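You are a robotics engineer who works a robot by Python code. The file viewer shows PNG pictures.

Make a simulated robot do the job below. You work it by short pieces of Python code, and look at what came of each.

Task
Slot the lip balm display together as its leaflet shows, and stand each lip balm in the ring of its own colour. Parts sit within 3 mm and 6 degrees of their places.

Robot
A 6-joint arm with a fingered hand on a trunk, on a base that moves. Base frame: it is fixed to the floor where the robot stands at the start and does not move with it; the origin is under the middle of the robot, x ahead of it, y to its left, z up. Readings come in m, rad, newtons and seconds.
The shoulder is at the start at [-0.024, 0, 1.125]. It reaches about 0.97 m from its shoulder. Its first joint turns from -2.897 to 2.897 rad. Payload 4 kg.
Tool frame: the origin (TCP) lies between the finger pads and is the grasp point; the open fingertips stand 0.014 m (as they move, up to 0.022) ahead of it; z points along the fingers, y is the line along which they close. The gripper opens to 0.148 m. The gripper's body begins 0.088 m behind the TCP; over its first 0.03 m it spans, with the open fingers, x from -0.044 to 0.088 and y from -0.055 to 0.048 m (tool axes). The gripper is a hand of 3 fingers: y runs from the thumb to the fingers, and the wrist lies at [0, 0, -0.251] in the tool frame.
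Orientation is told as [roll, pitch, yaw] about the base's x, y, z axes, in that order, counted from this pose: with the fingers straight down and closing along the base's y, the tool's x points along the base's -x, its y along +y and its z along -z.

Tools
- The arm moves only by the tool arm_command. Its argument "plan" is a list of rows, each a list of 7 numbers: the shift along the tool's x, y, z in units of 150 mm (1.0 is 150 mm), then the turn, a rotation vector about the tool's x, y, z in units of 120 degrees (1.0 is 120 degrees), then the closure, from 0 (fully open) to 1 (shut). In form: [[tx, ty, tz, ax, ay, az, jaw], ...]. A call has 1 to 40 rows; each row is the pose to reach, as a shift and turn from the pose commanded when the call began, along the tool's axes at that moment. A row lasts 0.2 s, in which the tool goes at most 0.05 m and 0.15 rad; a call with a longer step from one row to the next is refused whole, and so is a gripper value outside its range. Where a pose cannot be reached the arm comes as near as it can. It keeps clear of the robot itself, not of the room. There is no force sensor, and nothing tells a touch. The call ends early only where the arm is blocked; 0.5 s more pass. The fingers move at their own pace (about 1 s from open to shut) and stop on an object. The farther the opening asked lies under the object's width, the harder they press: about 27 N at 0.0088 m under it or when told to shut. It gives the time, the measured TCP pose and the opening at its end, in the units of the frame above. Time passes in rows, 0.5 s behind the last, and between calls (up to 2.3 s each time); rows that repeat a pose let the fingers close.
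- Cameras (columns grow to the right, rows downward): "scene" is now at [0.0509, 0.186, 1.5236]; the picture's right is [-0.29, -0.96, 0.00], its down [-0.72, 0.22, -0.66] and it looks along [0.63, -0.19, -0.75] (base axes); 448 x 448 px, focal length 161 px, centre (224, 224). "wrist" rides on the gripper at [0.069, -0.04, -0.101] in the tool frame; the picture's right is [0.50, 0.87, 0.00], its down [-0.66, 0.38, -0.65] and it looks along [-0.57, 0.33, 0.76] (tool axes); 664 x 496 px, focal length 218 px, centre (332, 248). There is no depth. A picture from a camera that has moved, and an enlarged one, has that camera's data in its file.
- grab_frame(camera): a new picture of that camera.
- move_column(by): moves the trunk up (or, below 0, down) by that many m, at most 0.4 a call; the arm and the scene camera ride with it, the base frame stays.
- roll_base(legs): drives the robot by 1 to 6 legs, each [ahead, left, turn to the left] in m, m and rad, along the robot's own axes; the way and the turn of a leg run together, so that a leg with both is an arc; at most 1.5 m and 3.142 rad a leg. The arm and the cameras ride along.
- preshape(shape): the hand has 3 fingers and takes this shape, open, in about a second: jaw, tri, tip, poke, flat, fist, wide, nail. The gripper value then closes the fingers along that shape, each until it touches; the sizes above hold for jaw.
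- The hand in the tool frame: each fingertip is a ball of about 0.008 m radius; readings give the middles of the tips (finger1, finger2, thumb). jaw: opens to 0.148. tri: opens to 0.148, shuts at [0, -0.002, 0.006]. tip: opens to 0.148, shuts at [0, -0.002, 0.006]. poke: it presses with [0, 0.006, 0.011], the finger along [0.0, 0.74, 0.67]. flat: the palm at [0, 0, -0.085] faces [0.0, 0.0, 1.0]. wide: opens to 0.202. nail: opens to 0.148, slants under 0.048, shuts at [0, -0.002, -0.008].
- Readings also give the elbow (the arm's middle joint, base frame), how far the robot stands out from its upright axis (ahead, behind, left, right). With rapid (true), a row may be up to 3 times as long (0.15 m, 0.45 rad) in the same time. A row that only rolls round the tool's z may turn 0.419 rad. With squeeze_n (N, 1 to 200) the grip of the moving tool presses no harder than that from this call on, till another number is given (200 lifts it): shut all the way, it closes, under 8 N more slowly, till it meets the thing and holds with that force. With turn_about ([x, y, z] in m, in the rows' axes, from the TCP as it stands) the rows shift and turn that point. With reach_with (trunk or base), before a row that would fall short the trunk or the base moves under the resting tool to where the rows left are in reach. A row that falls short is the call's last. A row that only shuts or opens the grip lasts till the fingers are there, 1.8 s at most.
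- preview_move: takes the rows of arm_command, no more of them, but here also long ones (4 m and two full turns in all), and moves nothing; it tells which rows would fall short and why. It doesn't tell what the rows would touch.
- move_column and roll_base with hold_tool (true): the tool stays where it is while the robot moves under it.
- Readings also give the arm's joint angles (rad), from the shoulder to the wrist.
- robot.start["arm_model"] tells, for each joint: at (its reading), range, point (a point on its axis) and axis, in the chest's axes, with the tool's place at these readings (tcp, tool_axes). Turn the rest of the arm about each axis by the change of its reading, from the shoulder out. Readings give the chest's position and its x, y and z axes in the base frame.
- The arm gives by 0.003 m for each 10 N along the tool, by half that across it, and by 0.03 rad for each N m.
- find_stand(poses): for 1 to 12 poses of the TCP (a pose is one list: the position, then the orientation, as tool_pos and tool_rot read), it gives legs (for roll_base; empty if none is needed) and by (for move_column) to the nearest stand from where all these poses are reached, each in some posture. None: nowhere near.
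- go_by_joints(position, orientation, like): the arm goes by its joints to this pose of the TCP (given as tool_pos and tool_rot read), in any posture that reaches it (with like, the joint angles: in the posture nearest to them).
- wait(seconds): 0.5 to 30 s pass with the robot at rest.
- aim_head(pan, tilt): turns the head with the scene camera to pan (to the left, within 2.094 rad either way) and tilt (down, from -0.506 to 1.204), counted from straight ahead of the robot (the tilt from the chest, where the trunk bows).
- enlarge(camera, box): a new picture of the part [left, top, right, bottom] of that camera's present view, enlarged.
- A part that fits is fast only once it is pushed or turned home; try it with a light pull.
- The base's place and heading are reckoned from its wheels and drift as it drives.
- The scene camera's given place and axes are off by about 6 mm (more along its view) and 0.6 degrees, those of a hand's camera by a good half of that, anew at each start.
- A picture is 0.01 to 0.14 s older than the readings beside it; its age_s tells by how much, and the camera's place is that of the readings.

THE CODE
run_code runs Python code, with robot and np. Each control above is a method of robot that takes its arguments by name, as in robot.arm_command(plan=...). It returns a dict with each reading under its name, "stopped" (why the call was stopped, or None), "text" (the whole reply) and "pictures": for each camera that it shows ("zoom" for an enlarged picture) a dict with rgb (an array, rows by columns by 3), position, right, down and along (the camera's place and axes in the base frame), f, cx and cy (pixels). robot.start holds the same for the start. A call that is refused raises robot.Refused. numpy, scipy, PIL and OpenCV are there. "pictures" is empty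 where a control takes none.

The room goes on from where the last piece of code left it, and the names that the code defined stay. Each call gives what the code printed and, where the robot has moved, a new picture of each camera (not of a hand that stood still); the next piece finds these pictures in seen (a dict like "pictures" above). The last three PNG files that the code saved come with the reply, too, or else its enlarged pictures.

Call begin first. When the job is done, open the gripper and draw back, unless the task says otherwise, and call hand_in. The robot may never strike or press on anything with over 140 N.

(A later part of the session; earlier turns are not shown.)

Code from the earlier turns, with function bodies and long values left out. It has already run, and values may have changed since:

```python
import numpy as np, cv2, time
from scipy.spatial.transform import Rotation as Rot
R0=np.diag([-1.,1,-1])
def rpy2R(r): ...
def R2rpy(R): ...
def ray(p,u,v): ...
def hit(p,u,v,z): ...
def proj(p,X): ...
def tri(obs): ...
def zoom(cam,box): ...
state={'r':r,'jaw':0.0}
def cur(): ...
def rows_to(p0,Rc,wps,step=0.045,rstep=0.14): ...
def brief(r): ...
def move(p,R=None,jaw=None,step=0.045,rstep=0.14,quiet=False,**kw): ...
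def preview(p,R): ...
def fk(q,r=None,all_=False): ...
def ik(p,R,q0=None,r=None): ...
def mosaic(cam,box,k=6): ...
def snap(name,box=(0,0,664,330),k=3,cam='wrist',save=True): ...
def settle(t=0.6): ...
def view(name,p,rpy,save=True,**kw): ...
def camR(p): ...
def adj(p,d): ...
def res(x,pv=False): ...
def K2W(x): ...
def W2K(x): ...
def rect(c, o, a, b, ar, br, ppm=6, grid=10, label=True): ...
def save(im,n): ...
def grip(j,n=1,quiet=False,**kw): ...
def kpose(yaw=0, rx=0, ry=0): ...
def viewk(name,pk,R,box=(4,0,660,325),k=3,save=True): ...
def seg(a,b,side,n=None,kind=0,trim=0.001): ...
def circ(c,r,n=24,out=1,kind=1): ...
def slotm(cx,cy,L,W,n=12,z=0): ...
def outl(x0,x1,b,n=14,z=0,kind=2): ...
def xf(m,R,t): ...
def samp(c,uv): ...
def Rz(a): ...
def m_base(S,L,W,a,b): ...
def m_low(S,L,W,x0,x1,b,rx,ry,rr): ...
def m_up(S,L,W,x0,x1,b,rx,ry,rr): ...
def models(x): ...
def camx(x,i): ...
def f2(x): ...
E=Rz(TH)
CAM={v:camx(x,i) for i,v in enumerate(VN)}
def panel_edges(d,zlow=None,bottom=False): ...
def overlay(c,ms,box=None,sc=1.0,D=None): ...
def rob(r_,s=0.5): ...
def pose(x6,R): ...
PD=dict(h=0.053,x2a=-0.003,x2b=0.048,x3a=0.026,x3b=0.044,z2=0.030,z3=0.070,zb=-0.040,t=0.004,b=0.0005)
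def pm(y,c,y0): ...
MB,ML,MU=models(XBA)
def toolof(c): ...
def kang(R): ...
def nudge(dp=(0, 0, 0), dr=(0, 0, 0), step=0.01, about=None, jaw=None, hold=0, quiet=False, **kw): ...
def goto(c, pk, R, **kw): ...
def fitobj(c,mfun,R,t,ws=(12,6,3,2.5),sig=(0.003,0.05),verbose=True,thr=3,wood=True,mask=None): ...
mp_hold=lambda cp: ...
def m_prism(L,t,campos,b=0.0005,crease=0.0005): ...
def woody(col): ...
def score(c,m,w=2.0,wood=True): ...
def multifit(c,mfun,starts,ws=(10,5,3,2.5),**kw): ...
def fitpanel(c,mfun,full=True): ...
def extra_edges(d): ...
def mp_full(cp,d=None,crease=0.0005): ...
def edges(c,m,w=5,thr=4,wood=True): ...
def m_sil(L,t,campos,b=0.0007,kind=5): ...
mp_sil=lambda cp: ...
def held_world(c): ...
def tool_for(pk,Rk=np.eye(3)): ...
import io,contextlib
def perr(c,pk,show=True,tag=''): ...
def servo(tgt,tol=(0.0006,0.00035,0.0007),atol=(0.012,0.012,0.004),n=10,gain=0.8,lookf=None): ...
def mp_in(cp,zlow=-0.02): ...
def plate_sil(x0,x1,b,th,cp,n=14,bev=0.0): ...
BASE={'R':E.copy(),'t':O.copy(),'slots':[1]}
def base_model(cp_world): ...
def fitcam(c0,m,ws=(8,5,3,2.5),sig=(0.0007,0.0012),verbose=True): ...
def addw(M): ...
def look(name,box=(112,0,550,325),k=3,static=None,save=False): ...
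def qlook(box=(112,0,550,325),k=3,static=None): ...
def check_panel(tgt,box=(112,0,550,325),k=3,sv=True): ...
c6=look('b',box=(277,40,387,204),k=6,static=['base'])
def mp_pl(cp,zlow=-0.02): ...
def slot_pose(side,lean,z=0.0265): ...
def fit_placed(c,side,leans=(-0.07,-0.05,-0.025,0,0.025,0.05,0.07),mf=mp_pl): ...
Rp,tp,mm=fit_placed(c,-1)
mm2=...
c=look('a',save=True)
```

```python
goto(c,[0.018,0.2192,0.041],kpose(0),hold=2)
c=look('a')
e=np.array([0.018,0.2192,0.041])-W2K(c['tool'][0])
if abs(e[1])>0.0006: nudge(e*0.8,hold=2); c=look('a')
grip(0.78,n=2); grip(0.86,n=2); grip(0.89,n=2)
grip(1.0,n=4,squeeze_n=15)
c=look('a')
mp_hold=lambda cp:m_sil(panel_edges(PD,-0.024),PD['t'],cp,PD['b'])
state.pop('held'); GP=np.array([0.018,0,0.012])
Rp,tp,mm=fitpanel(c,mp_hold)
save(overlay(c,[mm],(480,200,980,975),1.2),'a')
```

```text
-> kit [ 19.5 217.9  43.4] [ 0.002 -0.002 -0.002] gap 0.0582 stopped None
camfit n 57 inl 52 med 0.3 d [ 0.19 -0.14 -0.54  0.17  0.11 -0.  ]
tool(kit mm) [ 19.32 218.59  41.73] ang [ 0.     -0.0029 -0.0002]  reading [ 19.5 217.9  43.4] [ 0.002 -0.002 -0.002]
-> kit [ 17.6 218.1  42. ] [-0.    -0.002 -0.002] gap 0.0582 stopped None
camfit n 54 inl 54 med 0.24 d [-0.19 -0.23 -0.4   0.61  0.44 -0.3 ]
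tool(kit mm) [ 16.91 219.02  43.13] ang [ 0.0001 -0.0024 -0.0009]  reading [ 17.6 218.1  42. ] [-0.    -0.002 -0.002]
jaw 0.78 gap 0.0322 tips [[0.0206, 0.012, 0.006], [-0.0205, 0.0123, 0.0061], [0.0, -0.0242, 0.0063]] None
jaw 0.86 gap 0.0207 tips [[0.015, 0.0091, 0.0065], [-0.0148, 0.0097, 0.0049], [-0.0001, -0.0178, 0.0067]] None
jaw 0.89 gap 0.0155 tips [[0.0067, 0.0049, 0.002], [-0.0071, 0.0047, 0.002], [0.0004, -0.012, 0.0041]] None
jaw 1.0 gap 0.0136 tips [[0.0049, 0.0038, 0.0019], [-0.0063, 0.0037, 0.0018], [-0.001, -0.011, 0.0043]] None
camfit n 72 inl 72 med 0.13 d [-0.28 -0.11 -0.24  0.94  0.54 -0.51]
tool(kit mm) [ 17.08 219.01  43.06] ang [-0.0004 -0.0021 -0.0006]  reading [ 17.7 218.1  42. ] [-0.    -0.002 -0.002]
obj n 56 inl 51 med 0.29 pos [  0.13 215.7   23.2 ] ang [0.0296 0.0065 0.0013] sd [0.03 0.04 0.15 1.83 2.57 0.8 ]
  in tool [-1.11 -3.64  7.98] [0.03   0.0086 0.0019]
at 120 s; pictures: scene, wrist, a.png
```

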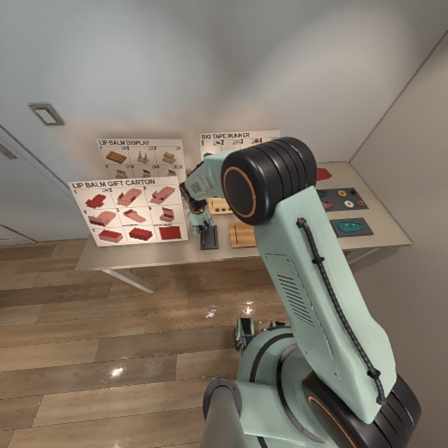

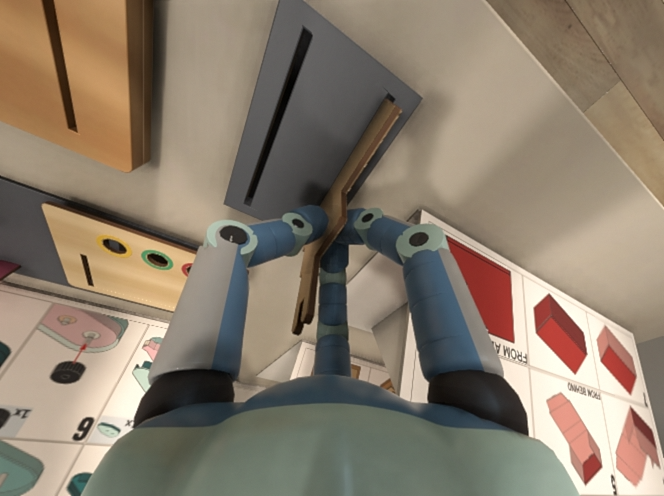

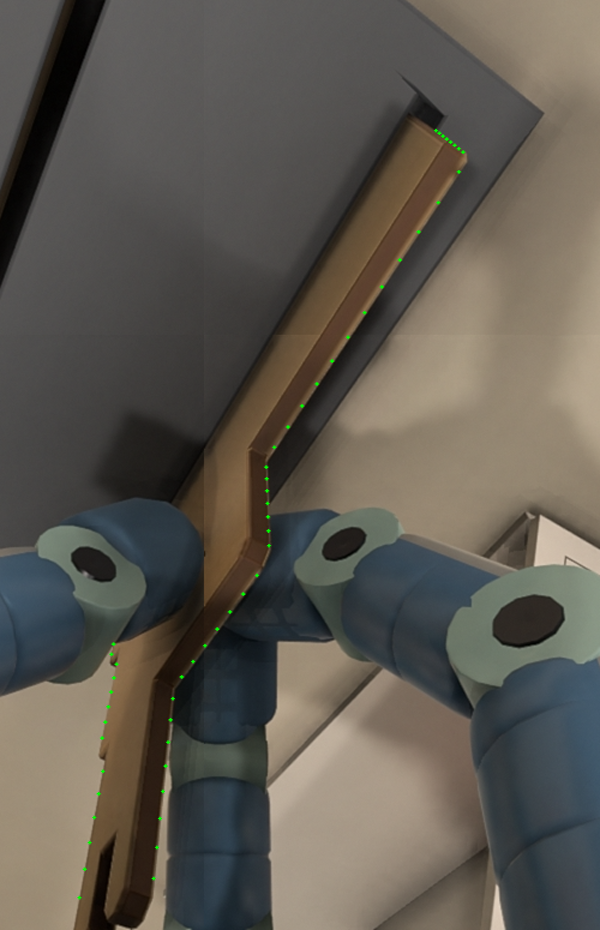

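```python
nudge([0,0.0005,0.006],step=0.002,hold=2)
c=look('a'); Rp,tp,mm=fitpanel(c,mp_hold); print(state['r']['fingertips'])
save(overlay(c,[mm],(300,200,1050,975),1.2),'a')
```

```text
-> kit [ 17.2 219.4  48.1] [-0.    -0.002 -0.002] gap 0.0136 stopped None
camfit n 73 inl 73 med 0.12 d [-0.01  0.27  0.25  0.05  0.01  0.12]
tool(kit mm) [ 18.04 219.66  47.6 ] ang [-0.0001 -0.0014 -0.0007]  reading [ 17.2 219.4  48.1] [-0.    -0.002 -0.002]
obj n 57 inl 50 med 0.26 pos [  0.96 216.2   27.97] ang [0.0208 0.0101 0.0017] sd [0.03 0.04 0.16 1.9  2.59 0.83]
  in tool [-1.03 -3.68  7.82] [0.0209 0.0114 0.0024]
[[0.0049, 0.0038, 0.0019], [-0.0063, 0.0037, 0.0018], [-0.001, -0.011, 0.0043]]
at 122 s; pictures: scene, wrist, a.png
```

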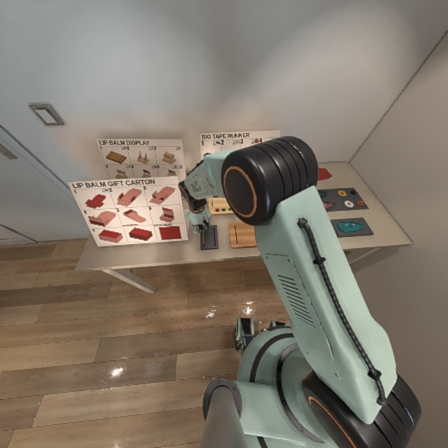

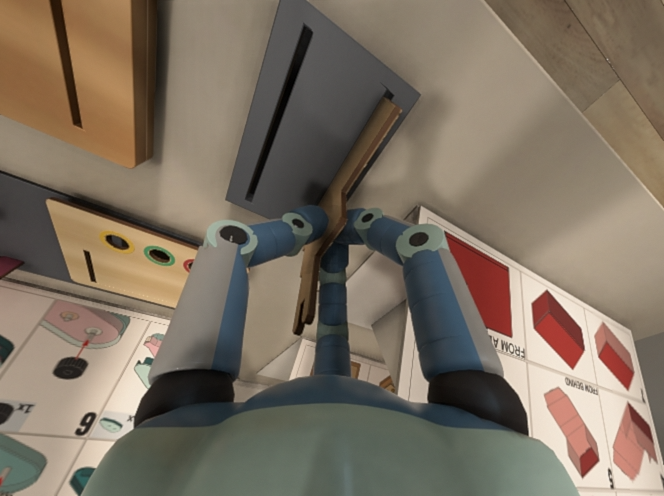

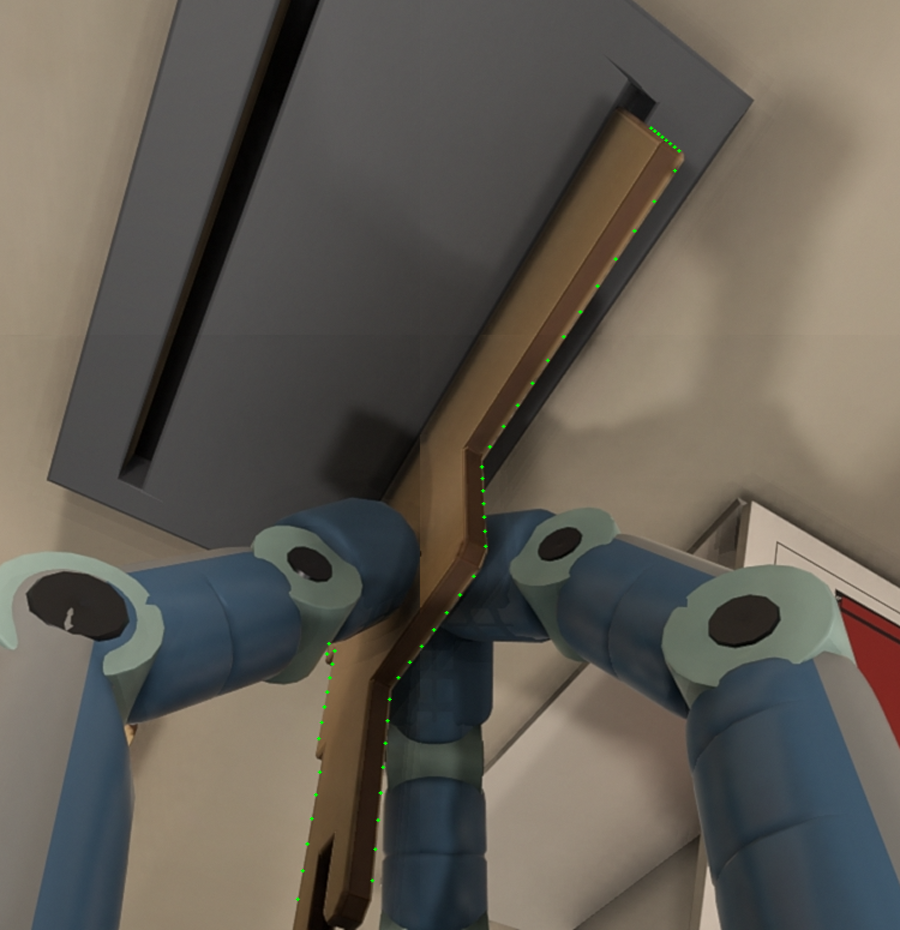

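```python
nudge([0,0,0.012],step=0.004)
nudge([0,0,0.030],step=0.008)
nudge([0,-0.05,0],step=0.02,hold=3)
c=look('a',box=(280,70,420,345),k=6); pT,RT=c['tool']
Rp,tp=held_world(c)
st=[(Rp@Rot.from_euler('x',a).as_matrix(),tp+Rp@GP-Rp@Rot.from_euler('x',a).as_matrix()@GP) for a in (-0.03,-0.015,0,0.015,0.03)]
Rp,tp,mm=multifit(c,mp_sil,st,ws=(6,4,2))
state['held']=(RT.T@Rp,RT.T@(tp-pT)); print((RT.T@(tp+Rp@GP-pT)*1000).round(2),Rot.from_matrix(R0@RT.T@Rp).as_rotvec().round(4))
save(overlay(c,[mm],(60,100,840,1650),0.7),'b')
pk,RT_=tool_for([0,0.060,0.065]); move(K2W(pk),RT_,step=0.025); settle()
c=qlook(); perr(c,[0,0.06,0.012]); print(c['fit'])
```

```text
-> kit [ 17.8 220.4  60.2] [ 0.002 -0.002 -0.002] gap 0.0135 stopped None
-> kit [ 17.6 219.   90.1] [ 0.002 -0.004 -0.002] gap 0.0135 stopped None
-> kit [ 18.3 168.8  88.2] [ 0.002 -0.002 -0.002] gap 0.0135 stopped None
camfit n 9 inl 4 med 2.03 d [ 0.52  0.27  0.06 -0.23  0.44 -0.1 ]
tool(kit mm) [ 18.34 168.25  89.06] ang [ 0.0012 -0.0023 -0.0002]  reading [ 18.3 168.8  88.2] [ 0.002 -0.002 -0.002]
obj n 76 inl 76 med 0.07 pos [  1.26 165.21  69.72] ang [ 0.0436 -0.0041 -0.0073] sd [0.03 0.03 0.12 0.64 1.32 0.56]
[-0.85 -3.7   7.27] [ 0.0424 -0.0019 -0.0071]
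t 126.6 pos [0.449, 0.2077, 0.9061] rot [-0.048, 0.008, 0.189] gap 0.0135 q [-0.442, 0.564, 0.0, 1.74, -0.147, 0.74, -1.211] stopped None
 err mm [-1.28  1.16 16.74] mrad [-5.9  4.7  0.1] q [-0.443, 0.564, 0.0, 1.738, -0.15, 0.742, -1.208]
(213, 211, array([ 0.2,  0.3,  1.6, -0.1,  1.1,  0.4]))
at 127 s; pictures: scene, wrist, b.png
```

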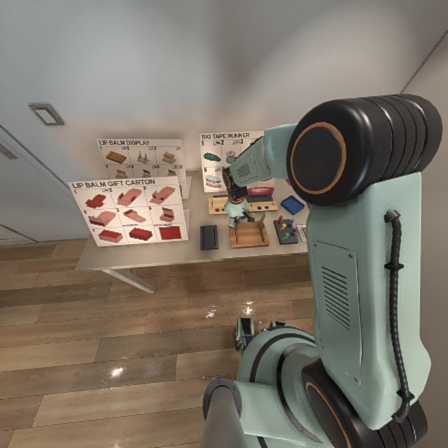

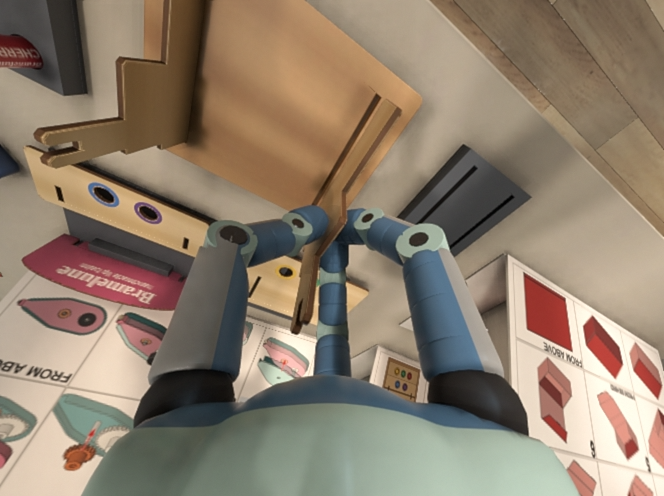

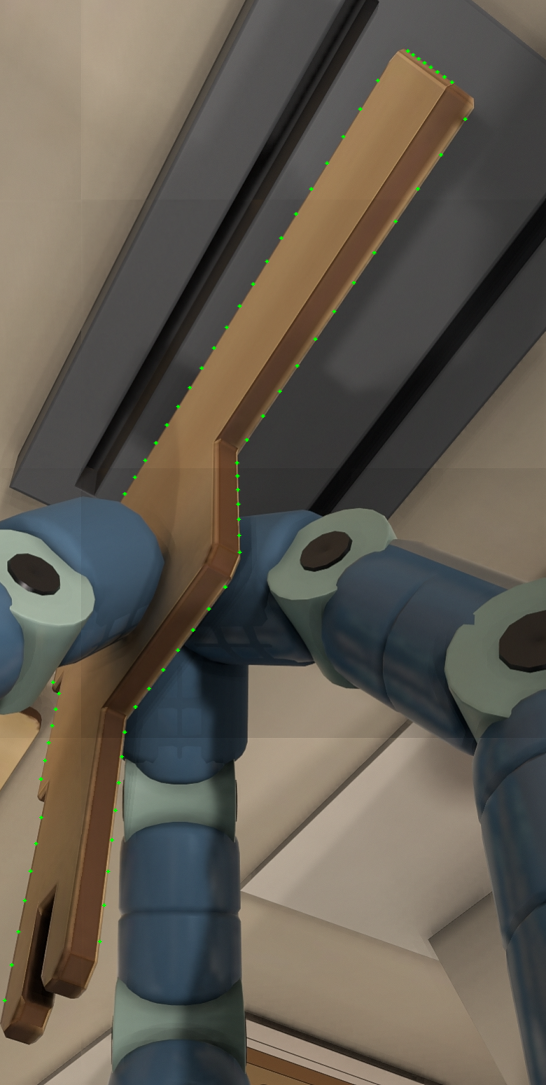

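```python
def mp_g(cp):
    m=m_sil(panel_edges(PD,-0.02),PD['t'],cp+GP,PD['b']); m=m[20:]; m[:,:3]-=GP; return m
def plook(sv=False):
    c=qlook(); Rp,tp=held_world(c); pT,RT=c['tool']
    st=[(Rp@Rot.from_euler('x',a).as_matrix(),tp+Rp@GP) for a in (-0.03,0,0.03)]
    with contextlib.redirect_stdout(io.StringIO()): Rp,tg,mm=multifit(c,mp_g,st,ws=(5,3,2),sig=(0.00005,np.array([0.05,0.001,0.001])))
    tp=tg-Rp@GP
    state['held']=(RT.T@Rp,RT.T@(tp-pT)); print('   in tool',(RT.T@(tg-pT)*1000).round(2),Rot.from_matrix(R0@RT.T@Rp).as_rotvec().round(4),'tool',(W2K(pT)*1000).round(2),c['fit'][:2],len(mm))
    c['pm']=mm
    return c
BASE['slots']=[]
c=servo([0,0.060,0.008],n=3,tol=(0.001,0.001,0.001),lookf=plook)
c=servo([0,0.060,0.002],n=8,lookf=plook)
c=look('a',box=(290,50,420,230),k=6,static=['base'])
Rp,tp=held_world(c)
save(overlay(c,[xf(mp_sil(Rp.T@(c['position']-tp)),Rp,tp),MB],None,1.0),'a')
```

```text
in tool [-0.86 -3.73  7.28] [ 0.0449 -0.0023 -0.0069] tool [16.12 65.5  86.74] (182, 179) 33
0 err mm [-1.25  1.25 20.72] mrad [-3.4  4.3  0.3] q [-0.443, 0.564, 0.0, 1.738, -0.15, 0.742, -1.208]
   in tool [-0.86 -3.73  7.28] [ 0.0463 -0.0081 -0.0068] tool [16.16 63.94 69.45] (171, 165) 32
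1 err mm [-0.95 -0.21  3.33] mrad [-1.4 -0.9  0.5] q [-0.438, 0.595, 0.0, 1.744, -0.155, 0.707, -1.204]
   in tool [-0.86 -3.74  7.29] [ 0.0443 -0.0022 -0.0067] tool [17.8  63.65 66.69] (165, 159) 32
2 err mm [ 0.39 -0.59  0.67] mrad [-3.2  4.8  0.3] q [-0.436, 0.604, 0.0, 1.738, -0.155, 0.703, -1.206]
   in tool [-0.86 -3.74  7.29] [ 0.0465 -0.008  -0.0066] tool [17.8  63.65 66.69] (166, 159) 32
0 err mm [ 0.69 -0.49  6.56] mrad [-1.  -1.   0.5] q [-0.436, 0.604, 0.0, 1.738, -0.155, 0.703, -1.206]
   in tool [-0.87 -3.74  7.29] [ 0.0476 -0.0081 -0.0065] tool [16.78 64.34 61.53] (159, 153) 35
1 err mm [-0.33  0.25  1.4 ] mrad [ 0.2 -0.9  0.9] q [-0.438, 0.611, 0.0, 1.742, -0.157, 0.693, -1.201]
   in tool [-0.88 -3.75  7.29] [ 0.0456 -0.0022 -0.0062] tool [16.7  64.27 60.4 ] (157, 151) 35
2 err mm [-0.68  0.07  0.37] mrad [-2.2  4.5  0.5] q [-0.438, 0.614, 0.0, 1.742, -0.157, 0.691, -1.201]
   in tool [-0.88 -3.75  7.29] [ 0.046  -0.0078 -0.0061] tool [17.33 63.6  59.77] (153, 150) 35
3 err mm [ 0.25 -0.59 -0.37] mrad [-1.7 -1.3  0.7] q [-0.436, 0.616, 0.0, 1.74, -0.157, 0.689, -1.203]
   in tool [-0.88 -3.75  7.29] [ 0.0459 -0.0077 -0.006 ] tool [17.22 63.63 59.79] (155, 151) 35
4 err mm [ 0.14 -0.57 -0.34] mrad [-1.9 -1.2  1. ] q [-0.436, 0.614, 0.0, 1.74, -0.157, 0.689, -1.203]
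   in tool [-0.88 -3.75  7.29] [ 0.0465 -0.0078 -0.0059] tool [18.04 65.09 59.95] (159, 151) 35
5 err mm [ 0.92  0.94 -0.18] mrad [-0.9 -0.5  1.3] q [-0.44, 0.618, 0.0, 1.735, -0.157, 0.693, -1.201]
   in tool [-0.89 -3.75  7.29] [ 0.0465 -0.0078 -0.0058] tool [16.98 64.06 59.92] (156, 150) 35
6 err mm [-0.13 -0.08 -0.2 ] mrad [-0.6 -0.5  1.4] q [-0.438, 0.614, 0.0, 1.742, -0.157, 0.689, -1.201]
camfit n 14 inl 14 med 0.15 d [-1.27 -0.4   0.37  0.11 -0.63 -0.31]
tool(kit mm) [17.07 63.58 61.09] ang [-0.0465  0.0073  0.0066]  reading [17.2 64.4 60.8] [-0.045  0.007  0.007]
at 133 s; pictures: scene, wrist, a.png
```

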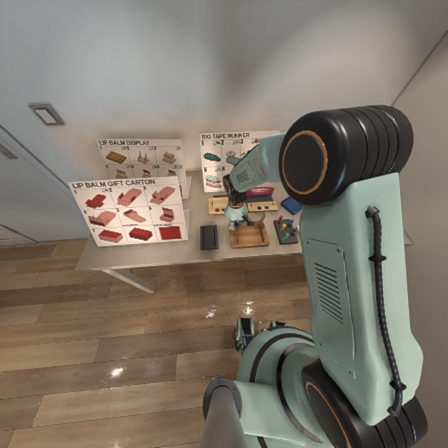

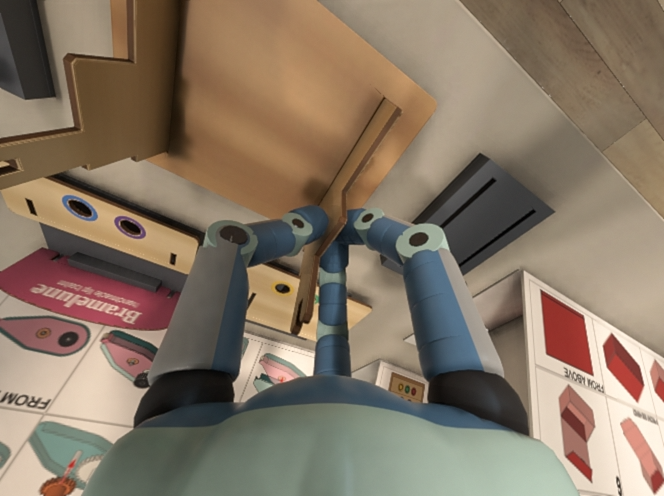

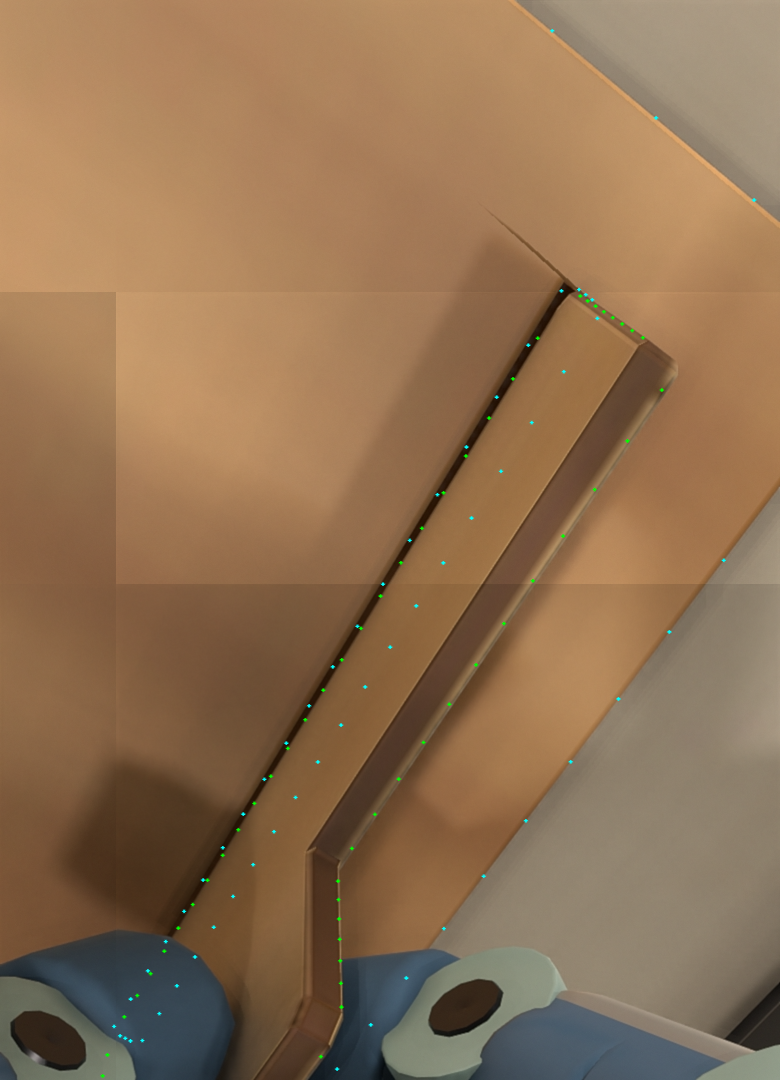

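```python
zprev=W2K(c['tool'][0])[2]
for i,dz in enumerate((0.005,0.004,0.003,0.002,0.002)):
    nudge([0,0,-dz],step=0.0015,hold=2)
    c=plook(); e,a,pw=perr(c,[0,0.060,0])
    z=W2K(c['tool'][0])[2]
    if i>0 and zprev-z<dz*0.4: break
    if i==0 and e[2]>-0.0015: break
    zprev=z
save(overlay(c,[c['pm'],c['mm']],(200,0,1100,975),1.0),'a')
```

```text
-> kit [17.9 64.4 56.5] [-0.045  0.007  0.007] gap 0.0135 stopped None
   in tool [-0.9  -3.74  7.29] [ 0.0481 -0.0136 -0.0059] tool [16.95 64.1  56.22] (148, 143) 34
 err mm [ 0.16  0.04 -2.01] mrad [ 0.7 -6.5  1.4] q [-0.438, 0.621, 0.0, 1.74, -0.159, 0.682, -1.201]
-> kit [16.9 64.  52.1] [-0.045  0.007  0.007] gap 0.0135 stopped None
   in tool [-0.9  -3.72  7.28] [ 0.0537 -0.0146 -0.0053] tool [17.76 65.04 51.71] (135, 122) 32
 err mm [ 0.98  1.26 -6.51] mrad [ 6.2 -6.7  2.5] q [-0.438, 0.634, 0.0, 1.737, -0.161, 0.677, -1.197]
-> kit [17.5 64.9 48.3] [-0.045  0.009  0.007] gap 0.0133 stopped None
   in tool [-0.91 -3.69  7.27] [ 0.0579 -0.0153 -0.0048] tool [17.55 64.82 47.9 ] (121, 110) 32
 err mm [  0.81   1.33 -10.33] mrad [11.3 -7.3  3.2] q [-0.438, 0.641, 0.0, 1.737, -0.162, 0.67, -1.197]
-> kit [18.4 64.4 47.1] [-0.045  0.007  0.007] gap 0.0133 stopped None
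   in tool [-0.92 -3.64  7.25] [ 0.0586 -0.0097 -0.004 ] tool [18.88 64.14 45.98] (142, 118) 32
 err mm [  1.83   0.64 -12.12] mrad [10.3 -1.3  2.4] q [-0.436, 0.642, 0.0, 1.737, -0.162, 0.667, -1.197]
-> kit [16.8 62.7 44.5] [-0.046  0.005  0.006] gap 0.0133 stopped None
   in tool [-0.91 -3.63  7.25] [ 0.0471 -0.0018 -0.0036] tool [17.78 64.17 44.99] (138, 125) 32
 err mm [  0.5    0.14 -13.02] mrad [-0.5  3.7  2.7] q [-0.436, 0.644, 0.0, 1.74, -0.164, 0.661, -1.196]
at 138 s; pictures: scene, wrist, a.png
```

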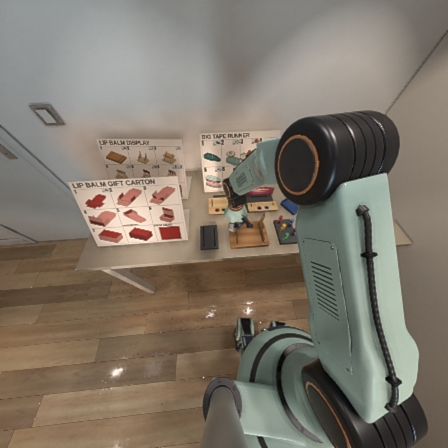

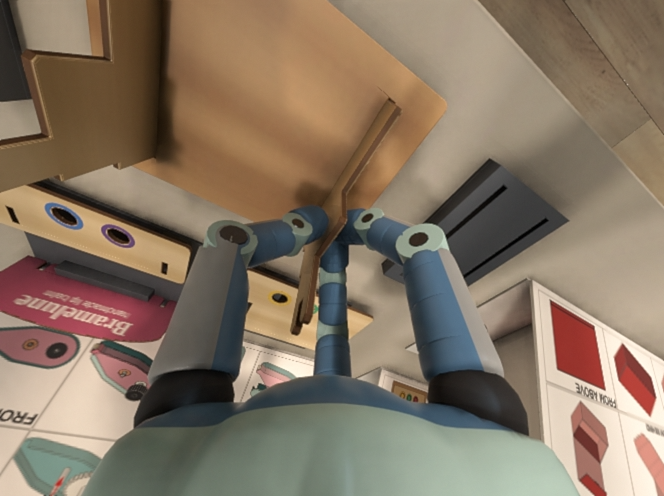

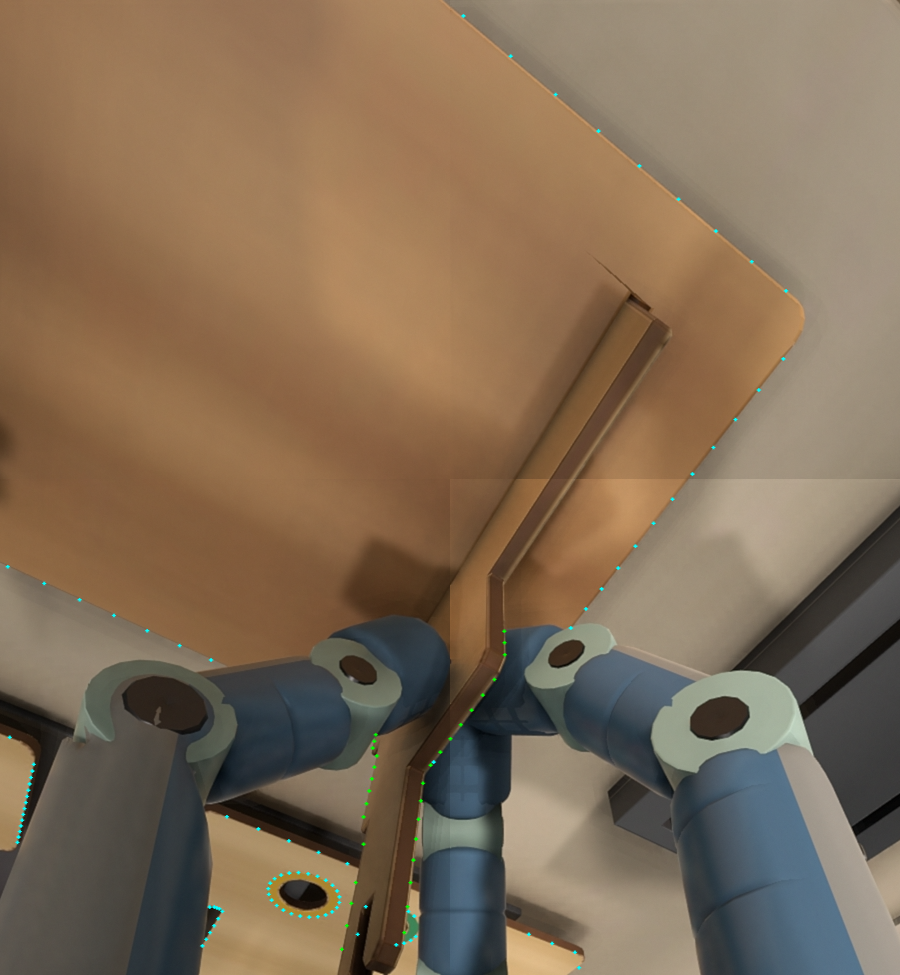

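```python
nudge([0,0,-0.001],hold=2); nudge([0,0,0.002],hold=2)
grip(1.0,n=3,squeeze_n=2)
c=plook()
grip(0.875,n=4)
c=plook(); perr(c,[0,0.06,0])
save(overlay(c,[c['pm'],c['mm']],(200,200,1100,975),1.0),'a')
```

```text
-> kit [16.8 62.8 44.4] [-0.046  0.005  0.006] gap 0.0133 stopped None
-> kit [16.7 62.8 44.6] [-0.046  0.005  0.006] gap 0.0133 stopped None
jaw 1.0 gap 0.0118 tips [[0.0073, 0.0053, 0.0044], [-0.0075, 0.0063, 0.0045], [0.0006, -0.0133, 0.0048]] None
   in tool [-0.94 -3.64  7.24] [ 0.0497  0.0035 -0.0039] tool [17.82 64.14 44.32] (137, 121) 34
jaw 0.875 gap 0.0179 tips [[0.0149, 0.0087, 0.0073], [-0.0148, 0.0087, 0.0063], [0.0004, -0.0166, 0.0054]] None
   in tool [-0.94 -3.64  7.24] [ 0.0811  0.0032 -0.0039] tool [17.75 64.22 44.08] (143, 132) 3
 err mm [  0.09   1.91 -13.76] mrad [33.8 11.2  3.4] q [-0.436, 0.644, 0.0, 1.74, -0.164, 0.661, -1.196]
at 142 s; pictures: scene, wrist, a.png
```

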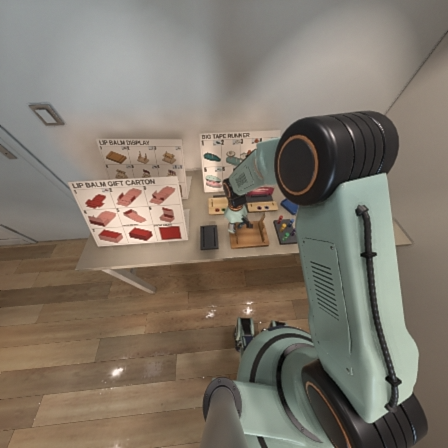

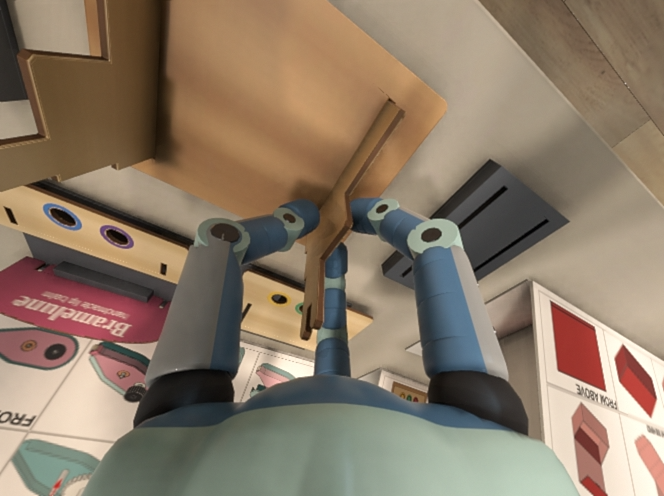

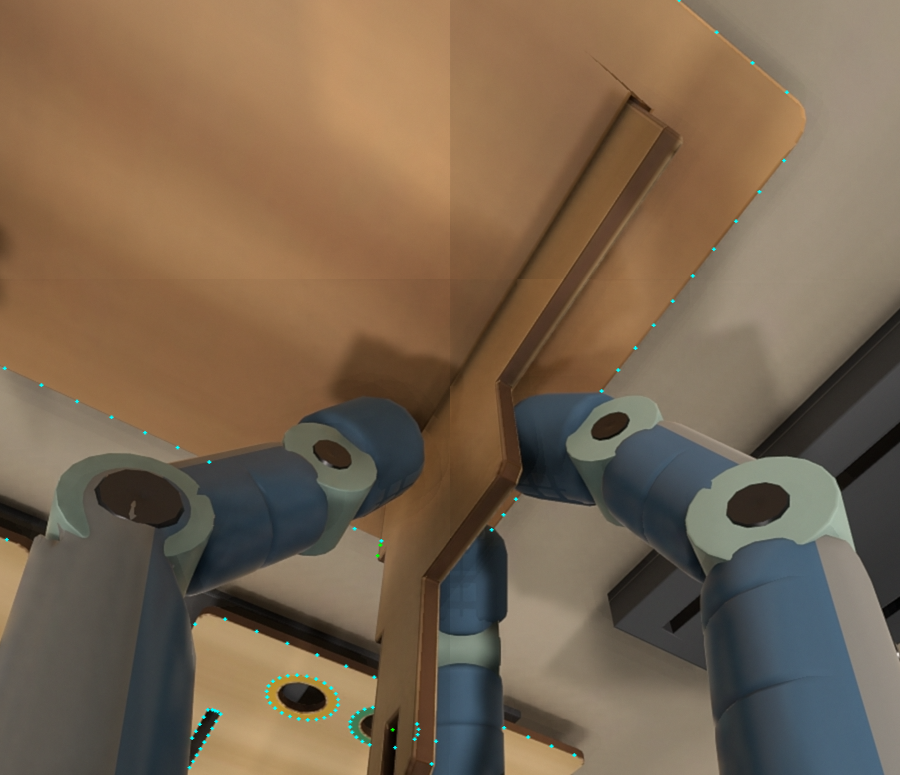

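```python
def mp_up(cp):
    m=m_sil(panel_edges(PD,-0.02),PD['t'],cp,PD['b'],kind=5); m[:20,9]=3; return m
def slot_pose(side,lean,z=0.027):
    R=BASE['R']@Rot.from_euler('x',lean).as_matrix()
    return R,BASE['t']+BASE['R']@[0,side*0.06,-0.006]+R@[0,0,z+0.006]
def lean(c,side,mf=mp_up,leans=np.arange(-0.08,0.081,0.02)):
    with contextlib.redirect_stdout(io.StringIO()):
        Rp,tp,mm=multifit(c,mf,[slot_pose(side,a) for a in leans],ws=(6,3,2),sig=(np.array([0.0005,0.0007,0.0001]),np.array([0.02,0.003,0.004])),wood=False)
    tip=(tp+Rp@[0.035,0,0.070]-BASE['t'])@BASE['R']
    print('panel',side,'lean',Rot.from_matrix(BASE['R'].T@Rp).as_rotvec().round(4),'org',((tp-BASE['t'])@BASE['R']*1000).round(2),'tip',(tip*1000).round(2),'n',len(mm),'sc',score(c,mm,wood=False).round(1))
    return Rp,tp,mm
Rp,tp,mm=lean(c,1)
for i in range(2):
    nudge([0,-0.0012,0],step=0.0004,hold=3)
    c=qlook(); print(W2K(c['tool'][0])*1000); Rp,tp,mm=lean(c,1)
save(overlay(c,[mm,c['mm']],(200,200,1100,975),1.0),'a')
```

```text
panel 1 lean [-0.0472 -0.0024  0.0054] org [ 0.29 61.94 26.89] tip [35.11 65.43 96.89] n 52 sc 40.2
-> kit [17.1 63.2 44.9] [-0.045  0.007  0.007] gap 0.0179 stopped None
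[17.6862 63.2429 44.0134]
panel 1 lean [ 0.0059 -0.      0.0053] org [-0.26 59.88 26.99] tip [34.74 59.66 96.99] n 52 sc 37.7
-> kit [18.3 61.  45.5] [-0.045  0.007  0.007] gap 0.0179 stopped None
[18.5216 61.5009 44.0314]
panel 1 lean [0.0046 0.0011 0.0124] org [-0.14 59.31 26.97] tip [34.94 59.42 96.93] n 54 sc 42.2
at 145 s; pictures: scene, wrist, a.png
```

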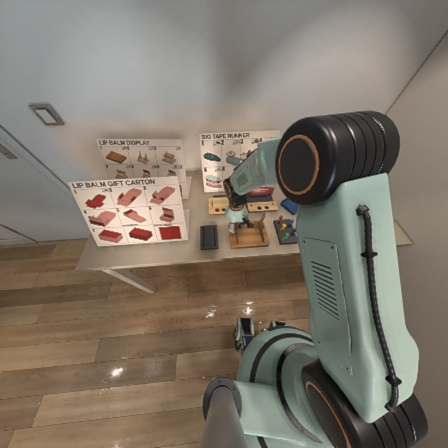

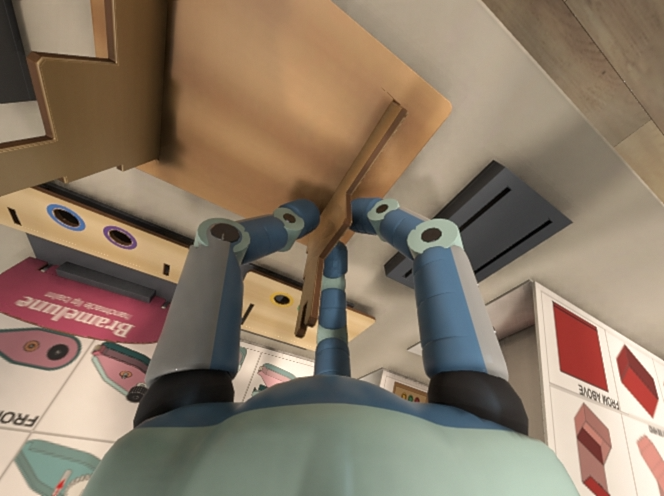

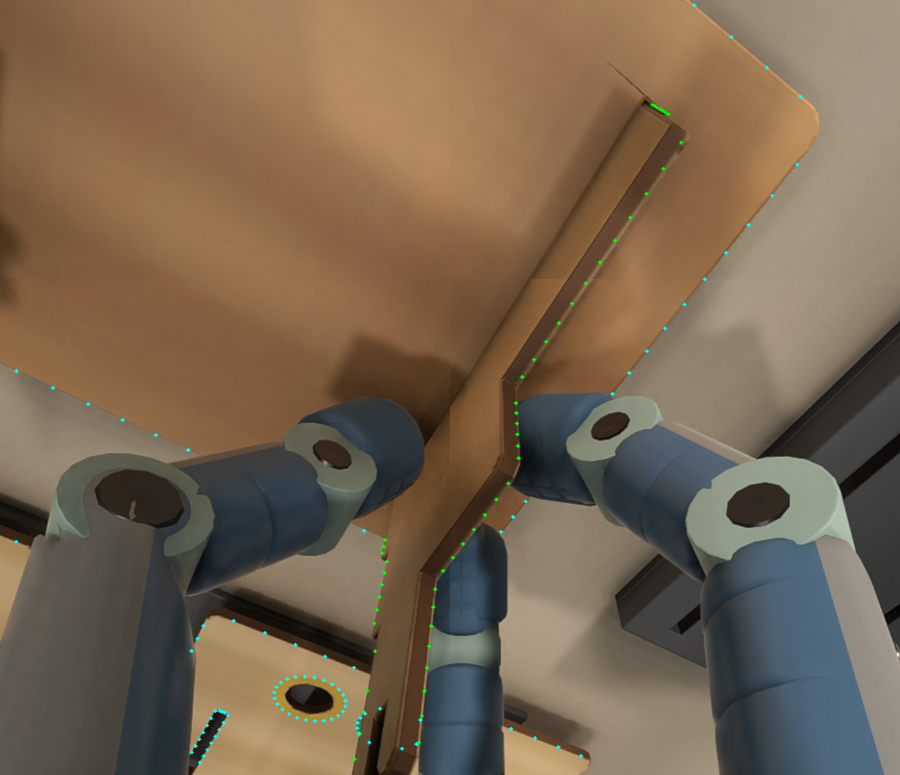

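```python
nudge([0,0.001,0],hold=1)
grip(0.8,n=2); grip(0.6,n=2)
nudge([0,0,0.085],step=0.012)
move(K2W([0.02,-0.060,0.128]),kpose(0),step=0.03); settle()
c=look('a'); lean(c,-1)
goto(c,[0.02,-0.060,0.056],kpose(0),step=0.015,hold=2)
grip(0.76,n=2)
c=look('a'); Rp,tp,mm=lean(c,-1)
save(overlay(c,[mm,c['mm']]),'a')
```

```text
-> kit [17.  61.3 44.5] [-0.045  0.007  0.007] gap 0.0179 stopped None
jaw 0.8 gap 0.0294 tips [[0.0194, 0.0122, 0.0064], [-0.0193, 0.0111, 0.0058], [-0.0005, -0.0229, 0.0058]] None
jaw 0.6 gap 0.0588 tips [[0.032, 0.0184, 0.0069], [-0.0322, 0.0183, 0.0055], [0.0, -0.0382, 0.0064]] None
-> kit [ 16.   62.6 129.5] [-0.045  0.007  0.007] gap 0.0588 stopped None
t 150.6 pos [0.4741, 0.0868, 0.9474] rot [0.0, 0.002, 0.182] gap 0.0588 q [-0.178, 0.45, 0.0, 1.782, -0.031, 0.78, -1.553] stopped None
camfit n 271 inl 245 med 0.26 d [-1.17 -0.76  0.44  0.29  1.76 -0.46]
tool(kit mm) [ 19.24 -58.65 127.97] ang [-0.0015  0.0024  0.0013]  reading [ 18.6 -59.  128.7] [-0.002  0.002 -0.   ]
panel -1 lean [0.0738 0.0021 0.0043] org [ -0.8  -62.25  26.89] tip [ 34.36 -67.25  96.63] n 46 sc 28.5
-> kit [ 22.8 -61.3  54. ] [-0.001 -0.003 -0.001] gap 0.0588 stopped None
jaw 0.76 gap 0.0353 tips [[0.0218, 0.0127, 0.0061], [-0.022, 0.0128, 0.0064], [0.0, -0.0263, 0.0063]] None
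camfit n 177 inl 128 med 0.31 d [-0.96 -0.8   1.33  1.04  1.33 -2.26]
tool(kit mm) [ 23.98 -61.07  54.09] ang [-0.0011 -0.0049  0.0012]  reading [ 22.8 -61.3  54.2] [-0.001 -0.003 -0.001]
panel -1 lean [0.0591 0.0027 0.0047] org [  0.24 -63.03  26.86] tip [ 35.44 -67.    96.64] n 47 sc 30.1
at 154 s; pictures: scene, wrist, a.png
```

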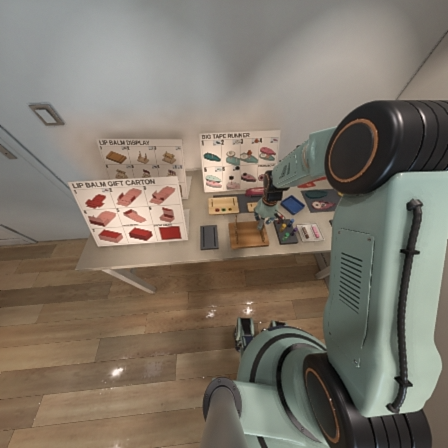

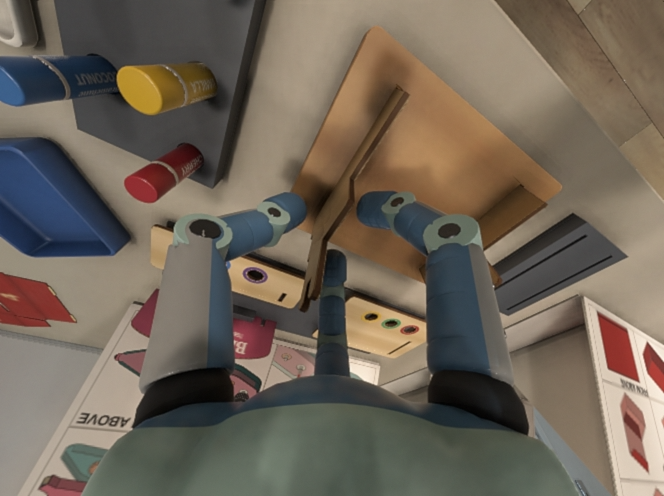

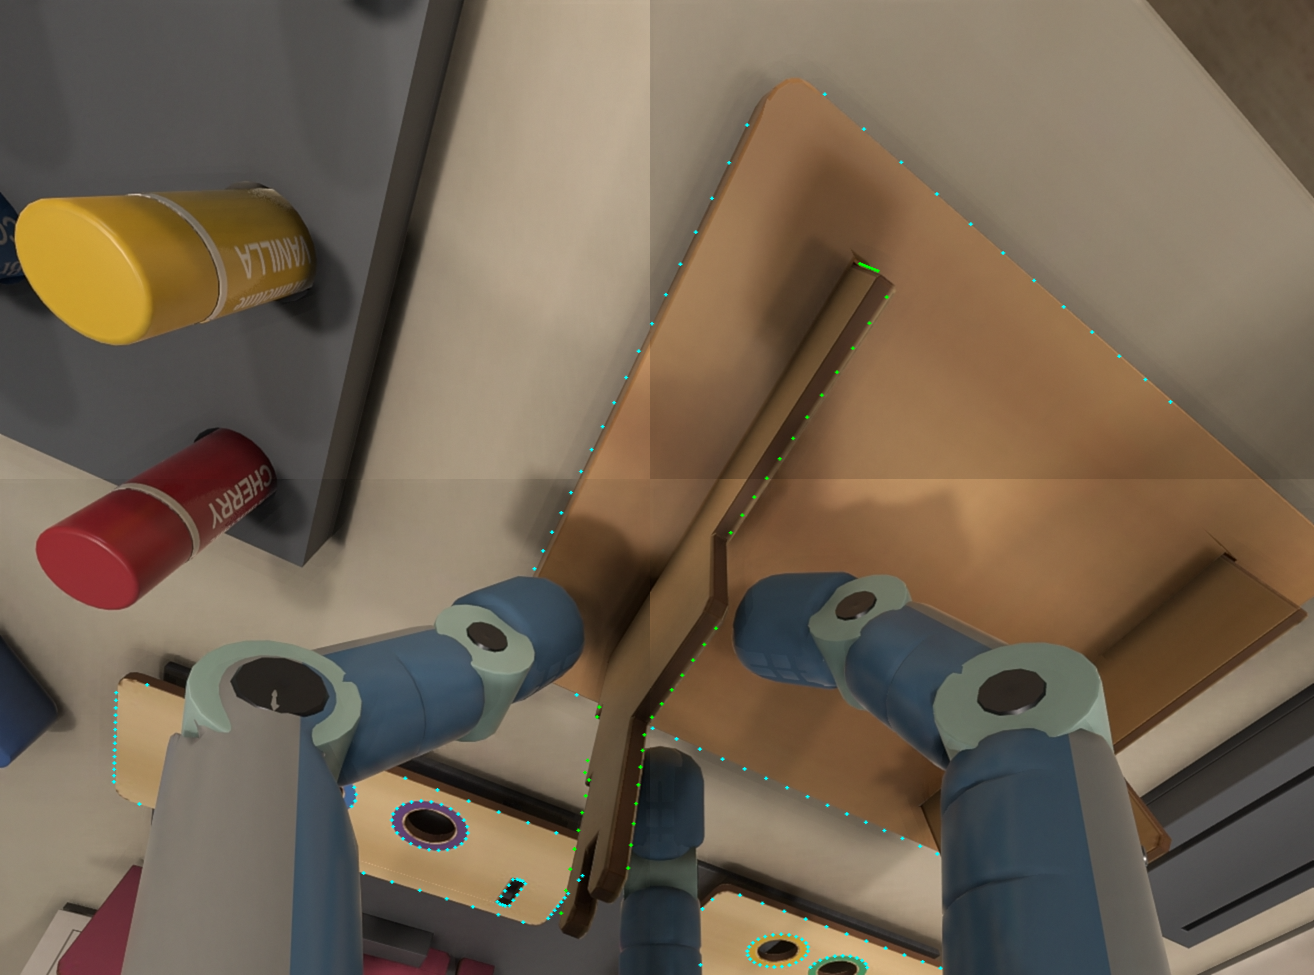

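```python
nudge([-0.002,0.004,0],step=0.004); grip(0.82,n=2)
nudge([0,0.003,0],step=0.001,hold=2)
for i in range(8):
    c=qlook(static=['base']); print(W2K(c['tool'][0])*1000); Rp,tp,mm=lean(c,-1)
    if Rot.from_matrix(BASE['R'].T@Rp).as_rotvec()[0]<0.02: break
    nudge([0,0.001,0],step=0.0003,hold=3,quiet=True)
save(overlay(c,[mm,c['mm']],(200,200,1100,975),1.0),'a')
```

```text
-> kit [ 20.6 -58.4  57.1] [-0.001 -0.003 -0.001] gap 0.035 stopped None
jaw 0.82 gap 0.0278 tips [[0.0179, 0.0097, 0.005], [-0.0175, 0.0115, 0.0042], [-0.0002, -0.021, 0.0059]] None
-> kit [ 21.2 -53.4  56.8] [-0.001 -0.003 -0.001] gap 0.0277 stopped None
[ 21.3685 -53.8687  56.3503]
panel -1 lean [0.0713 0.0001 0.0095] org [  0.32 -62.76  26.85] tip [ 35.35 -67.42  96.68] n 52 sc 41.4
[ 20.9774 -52.8812  56.6288]
panel -1 lean [0.0619 0.0033 0.0043] org [  0.46 -62.89  26.86] tip [ 35.7  -67.07  96.62] n 52 sc 36.1
[ 20.9867 -51.8077  55.5781]
panel -1 lean [0.0464 0.0063 0.0052] org [  0.44 -62.24  26.87] tip [ 35.89 -65.3   96.58] n 51 sc 38.0
[ 21.1421 -50.7279  55.6537]
panel -1 lean [0.0359 0.0041 0.0084] org [  0.38 -61.35  26.9 ] tip [ 35.68 -63.57  96.72] n 50 sc 41.9
[ 21.1693 -49.7236  55.6499]
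panel -1 lean [-0.0036  0.0038  0.0078] org [  0.32 -60.08  26.96] tip [ 35.59 -59.56  96.82] n 48 sc 38.5
at 164 s; pictures: scene, wrist, a.png
```

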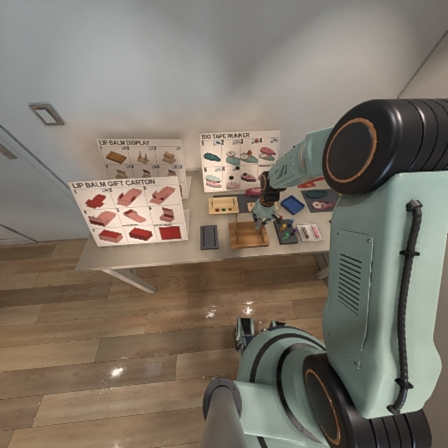

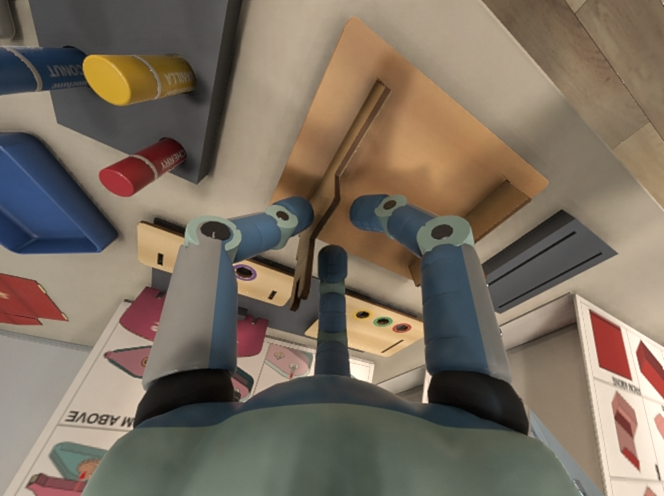

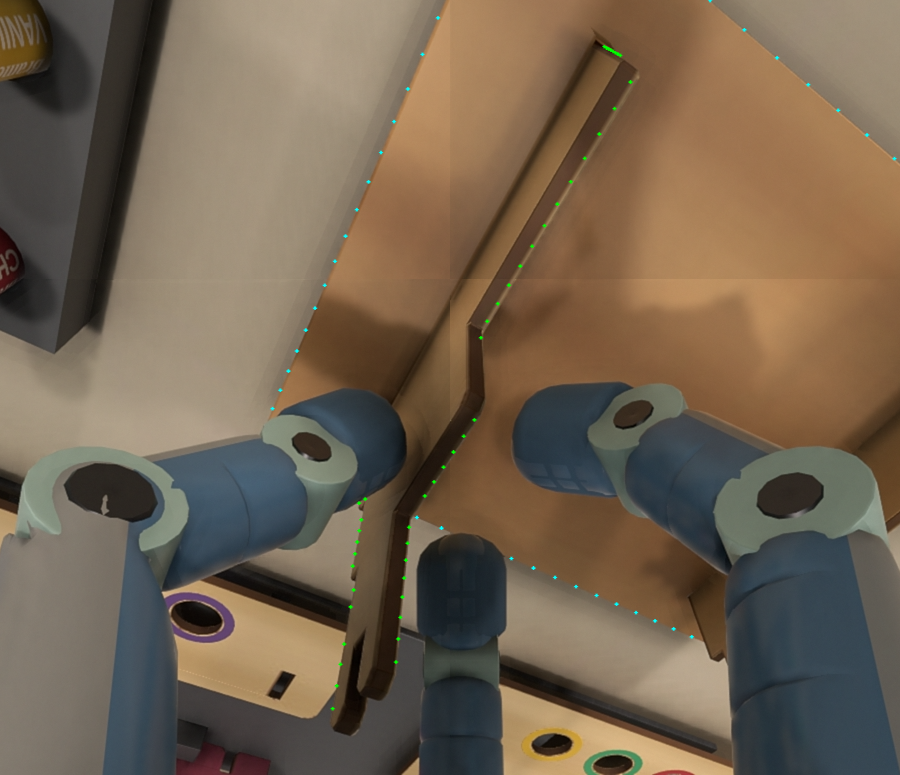

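```python
nudge([0,-0.003,0],step=0.002); grip(0.6,n=2)
nudge([0,0,0.085],step=0.012)
move(K2W([0.0,0.0,0.15]),kpose(-0.5236),step=0.03); grip(0.0); settle()
c1=look('w1',box=(4,0,660,325),static=['low','up'],save=True)
for n,ob in {'plate BL':[('v3',1201,712),('v2',1213,868),('v9',353,603),('v10',1002,715)],
  'ph FR top':[('v9',1132,608),('v10',1267,58),('v8',1120,698),('v2',1411,246)],'ph BR top':[('v9',830,609),('v8',848,699),('v2',1297,596),('v3',1318,166)],
  'ph FL top':[('v10',1551,162),('v2',1675,243),('v8',1107,857)],'ph BL top':[('v3',1615,158),('v7',360,159),('v8',858,856)],
  'bh FL top':[('v2',511,250),('v6',753,718),('v7',1255,657)],'bh BL top':[('v2',651,613),('v6',1007,721),('v7',1408,374),('v4',952,306),('v3',322,198)],
  'bh BR top':[('v7',1597,417),('v4',708,309),('v3',39,201),('v6',1002,829)],
  'hd top L':[('v4',1206,768),('v2',935,915),('v3',822,752)],'hd bot L':[('v4',1187,711),('v2',938,852),('v3',837,685),('v5',305,185),('v8',319,247)],'hd bot R':[('v4',892,713),('v2',697,854),('v6',1329,763)]}.items():
    X,e=tri([(CAM[v],u,w) for v,u,w in ob]); print(n,(W2K(X)*1000).round(1),e)
```

```text
-> kit [ 20.8 -53.   55.5] [-0.001 -0.003 -0.001] gap 0.0278 stopped None
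jaw 0.6 gap 0.0605 tips [[0.0318, 0.0188, 0.0052], [-0.0321, 0.0187, 0.0061], [0.0001, -0.0384, 0.0059]] None
-> kit [ 18.9 -55.5 139.4] [-0.001 -0.003 -0.001] gap 0.0606 stopped None
t 169.1 pos [0.4461, 0.1441, 0.9722] rot [0.002, 0.0, -0.342] gap 0.0606 q [-0.305, 0.382, 0.0, 1.826, -0.054, 0.806, -0.89] stopped None
jaw 0.0 gap 0.1479 tips [[0.071, 0.0412, 0.0066], [-0.0711, 0.0416, 0.006], [0.0005, -0.0816, 0.0063]] None
camfit n 316 inl 316 med 0.17 d [-0.65 -0.5  -0.13  0.13 -0.15  0.77]
tool(kit mm) [  1.27   0.98 152.6 ] ang [ 0.0021  0.0004 -0.5199]  reading [  1.4   1.7 153.6] [ 0.003  0.001 -0.521]
plate BL [275.7 160.5 -18.2] [0.0002, 0.0003, 0.0003, 0.0004]
ph FR top [-63.1 148.   -5.5] [0.0006, 0.0006, 0.0006, 0.0003]
ph BR top [ 62.8 148.5  -4.9] [0.0003, 0.0003, 0.0002, 0.0008]
ph FL top [-63.  232.   -4.7] [0.0002, 0.0002, 0.0004]
ph BL top [ 63.  231.2  -3.3] [0.0004, 0.0003, 0.0001]
bh FL top [ -66.  -143.8   -2.4] [0.0001, 0.0004, 0.0004]
bh BL top [  66.2 -143.6   -1.4] [0.0008, 0.0003, 0.0009, 0.0007, 0.0003]
bh BR top [  66.  -227.1   -1.2] [0.0005, 0.0004, 0.0005, 0.0001]
hd top L [256.2 -24.6  30.4] [0.002, 0.0009, 0.0013]
hd bot L [252.5 -25.  -14. ] [0.0004, 0.0005, 0.0007, 0.0002, 0.0004]
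hd bot R [ 254.9 -185.5  -16.9] [0.0005, 0.0008, 0.0006]
at 171 s; pictures: scene, wrist, w1.png
```

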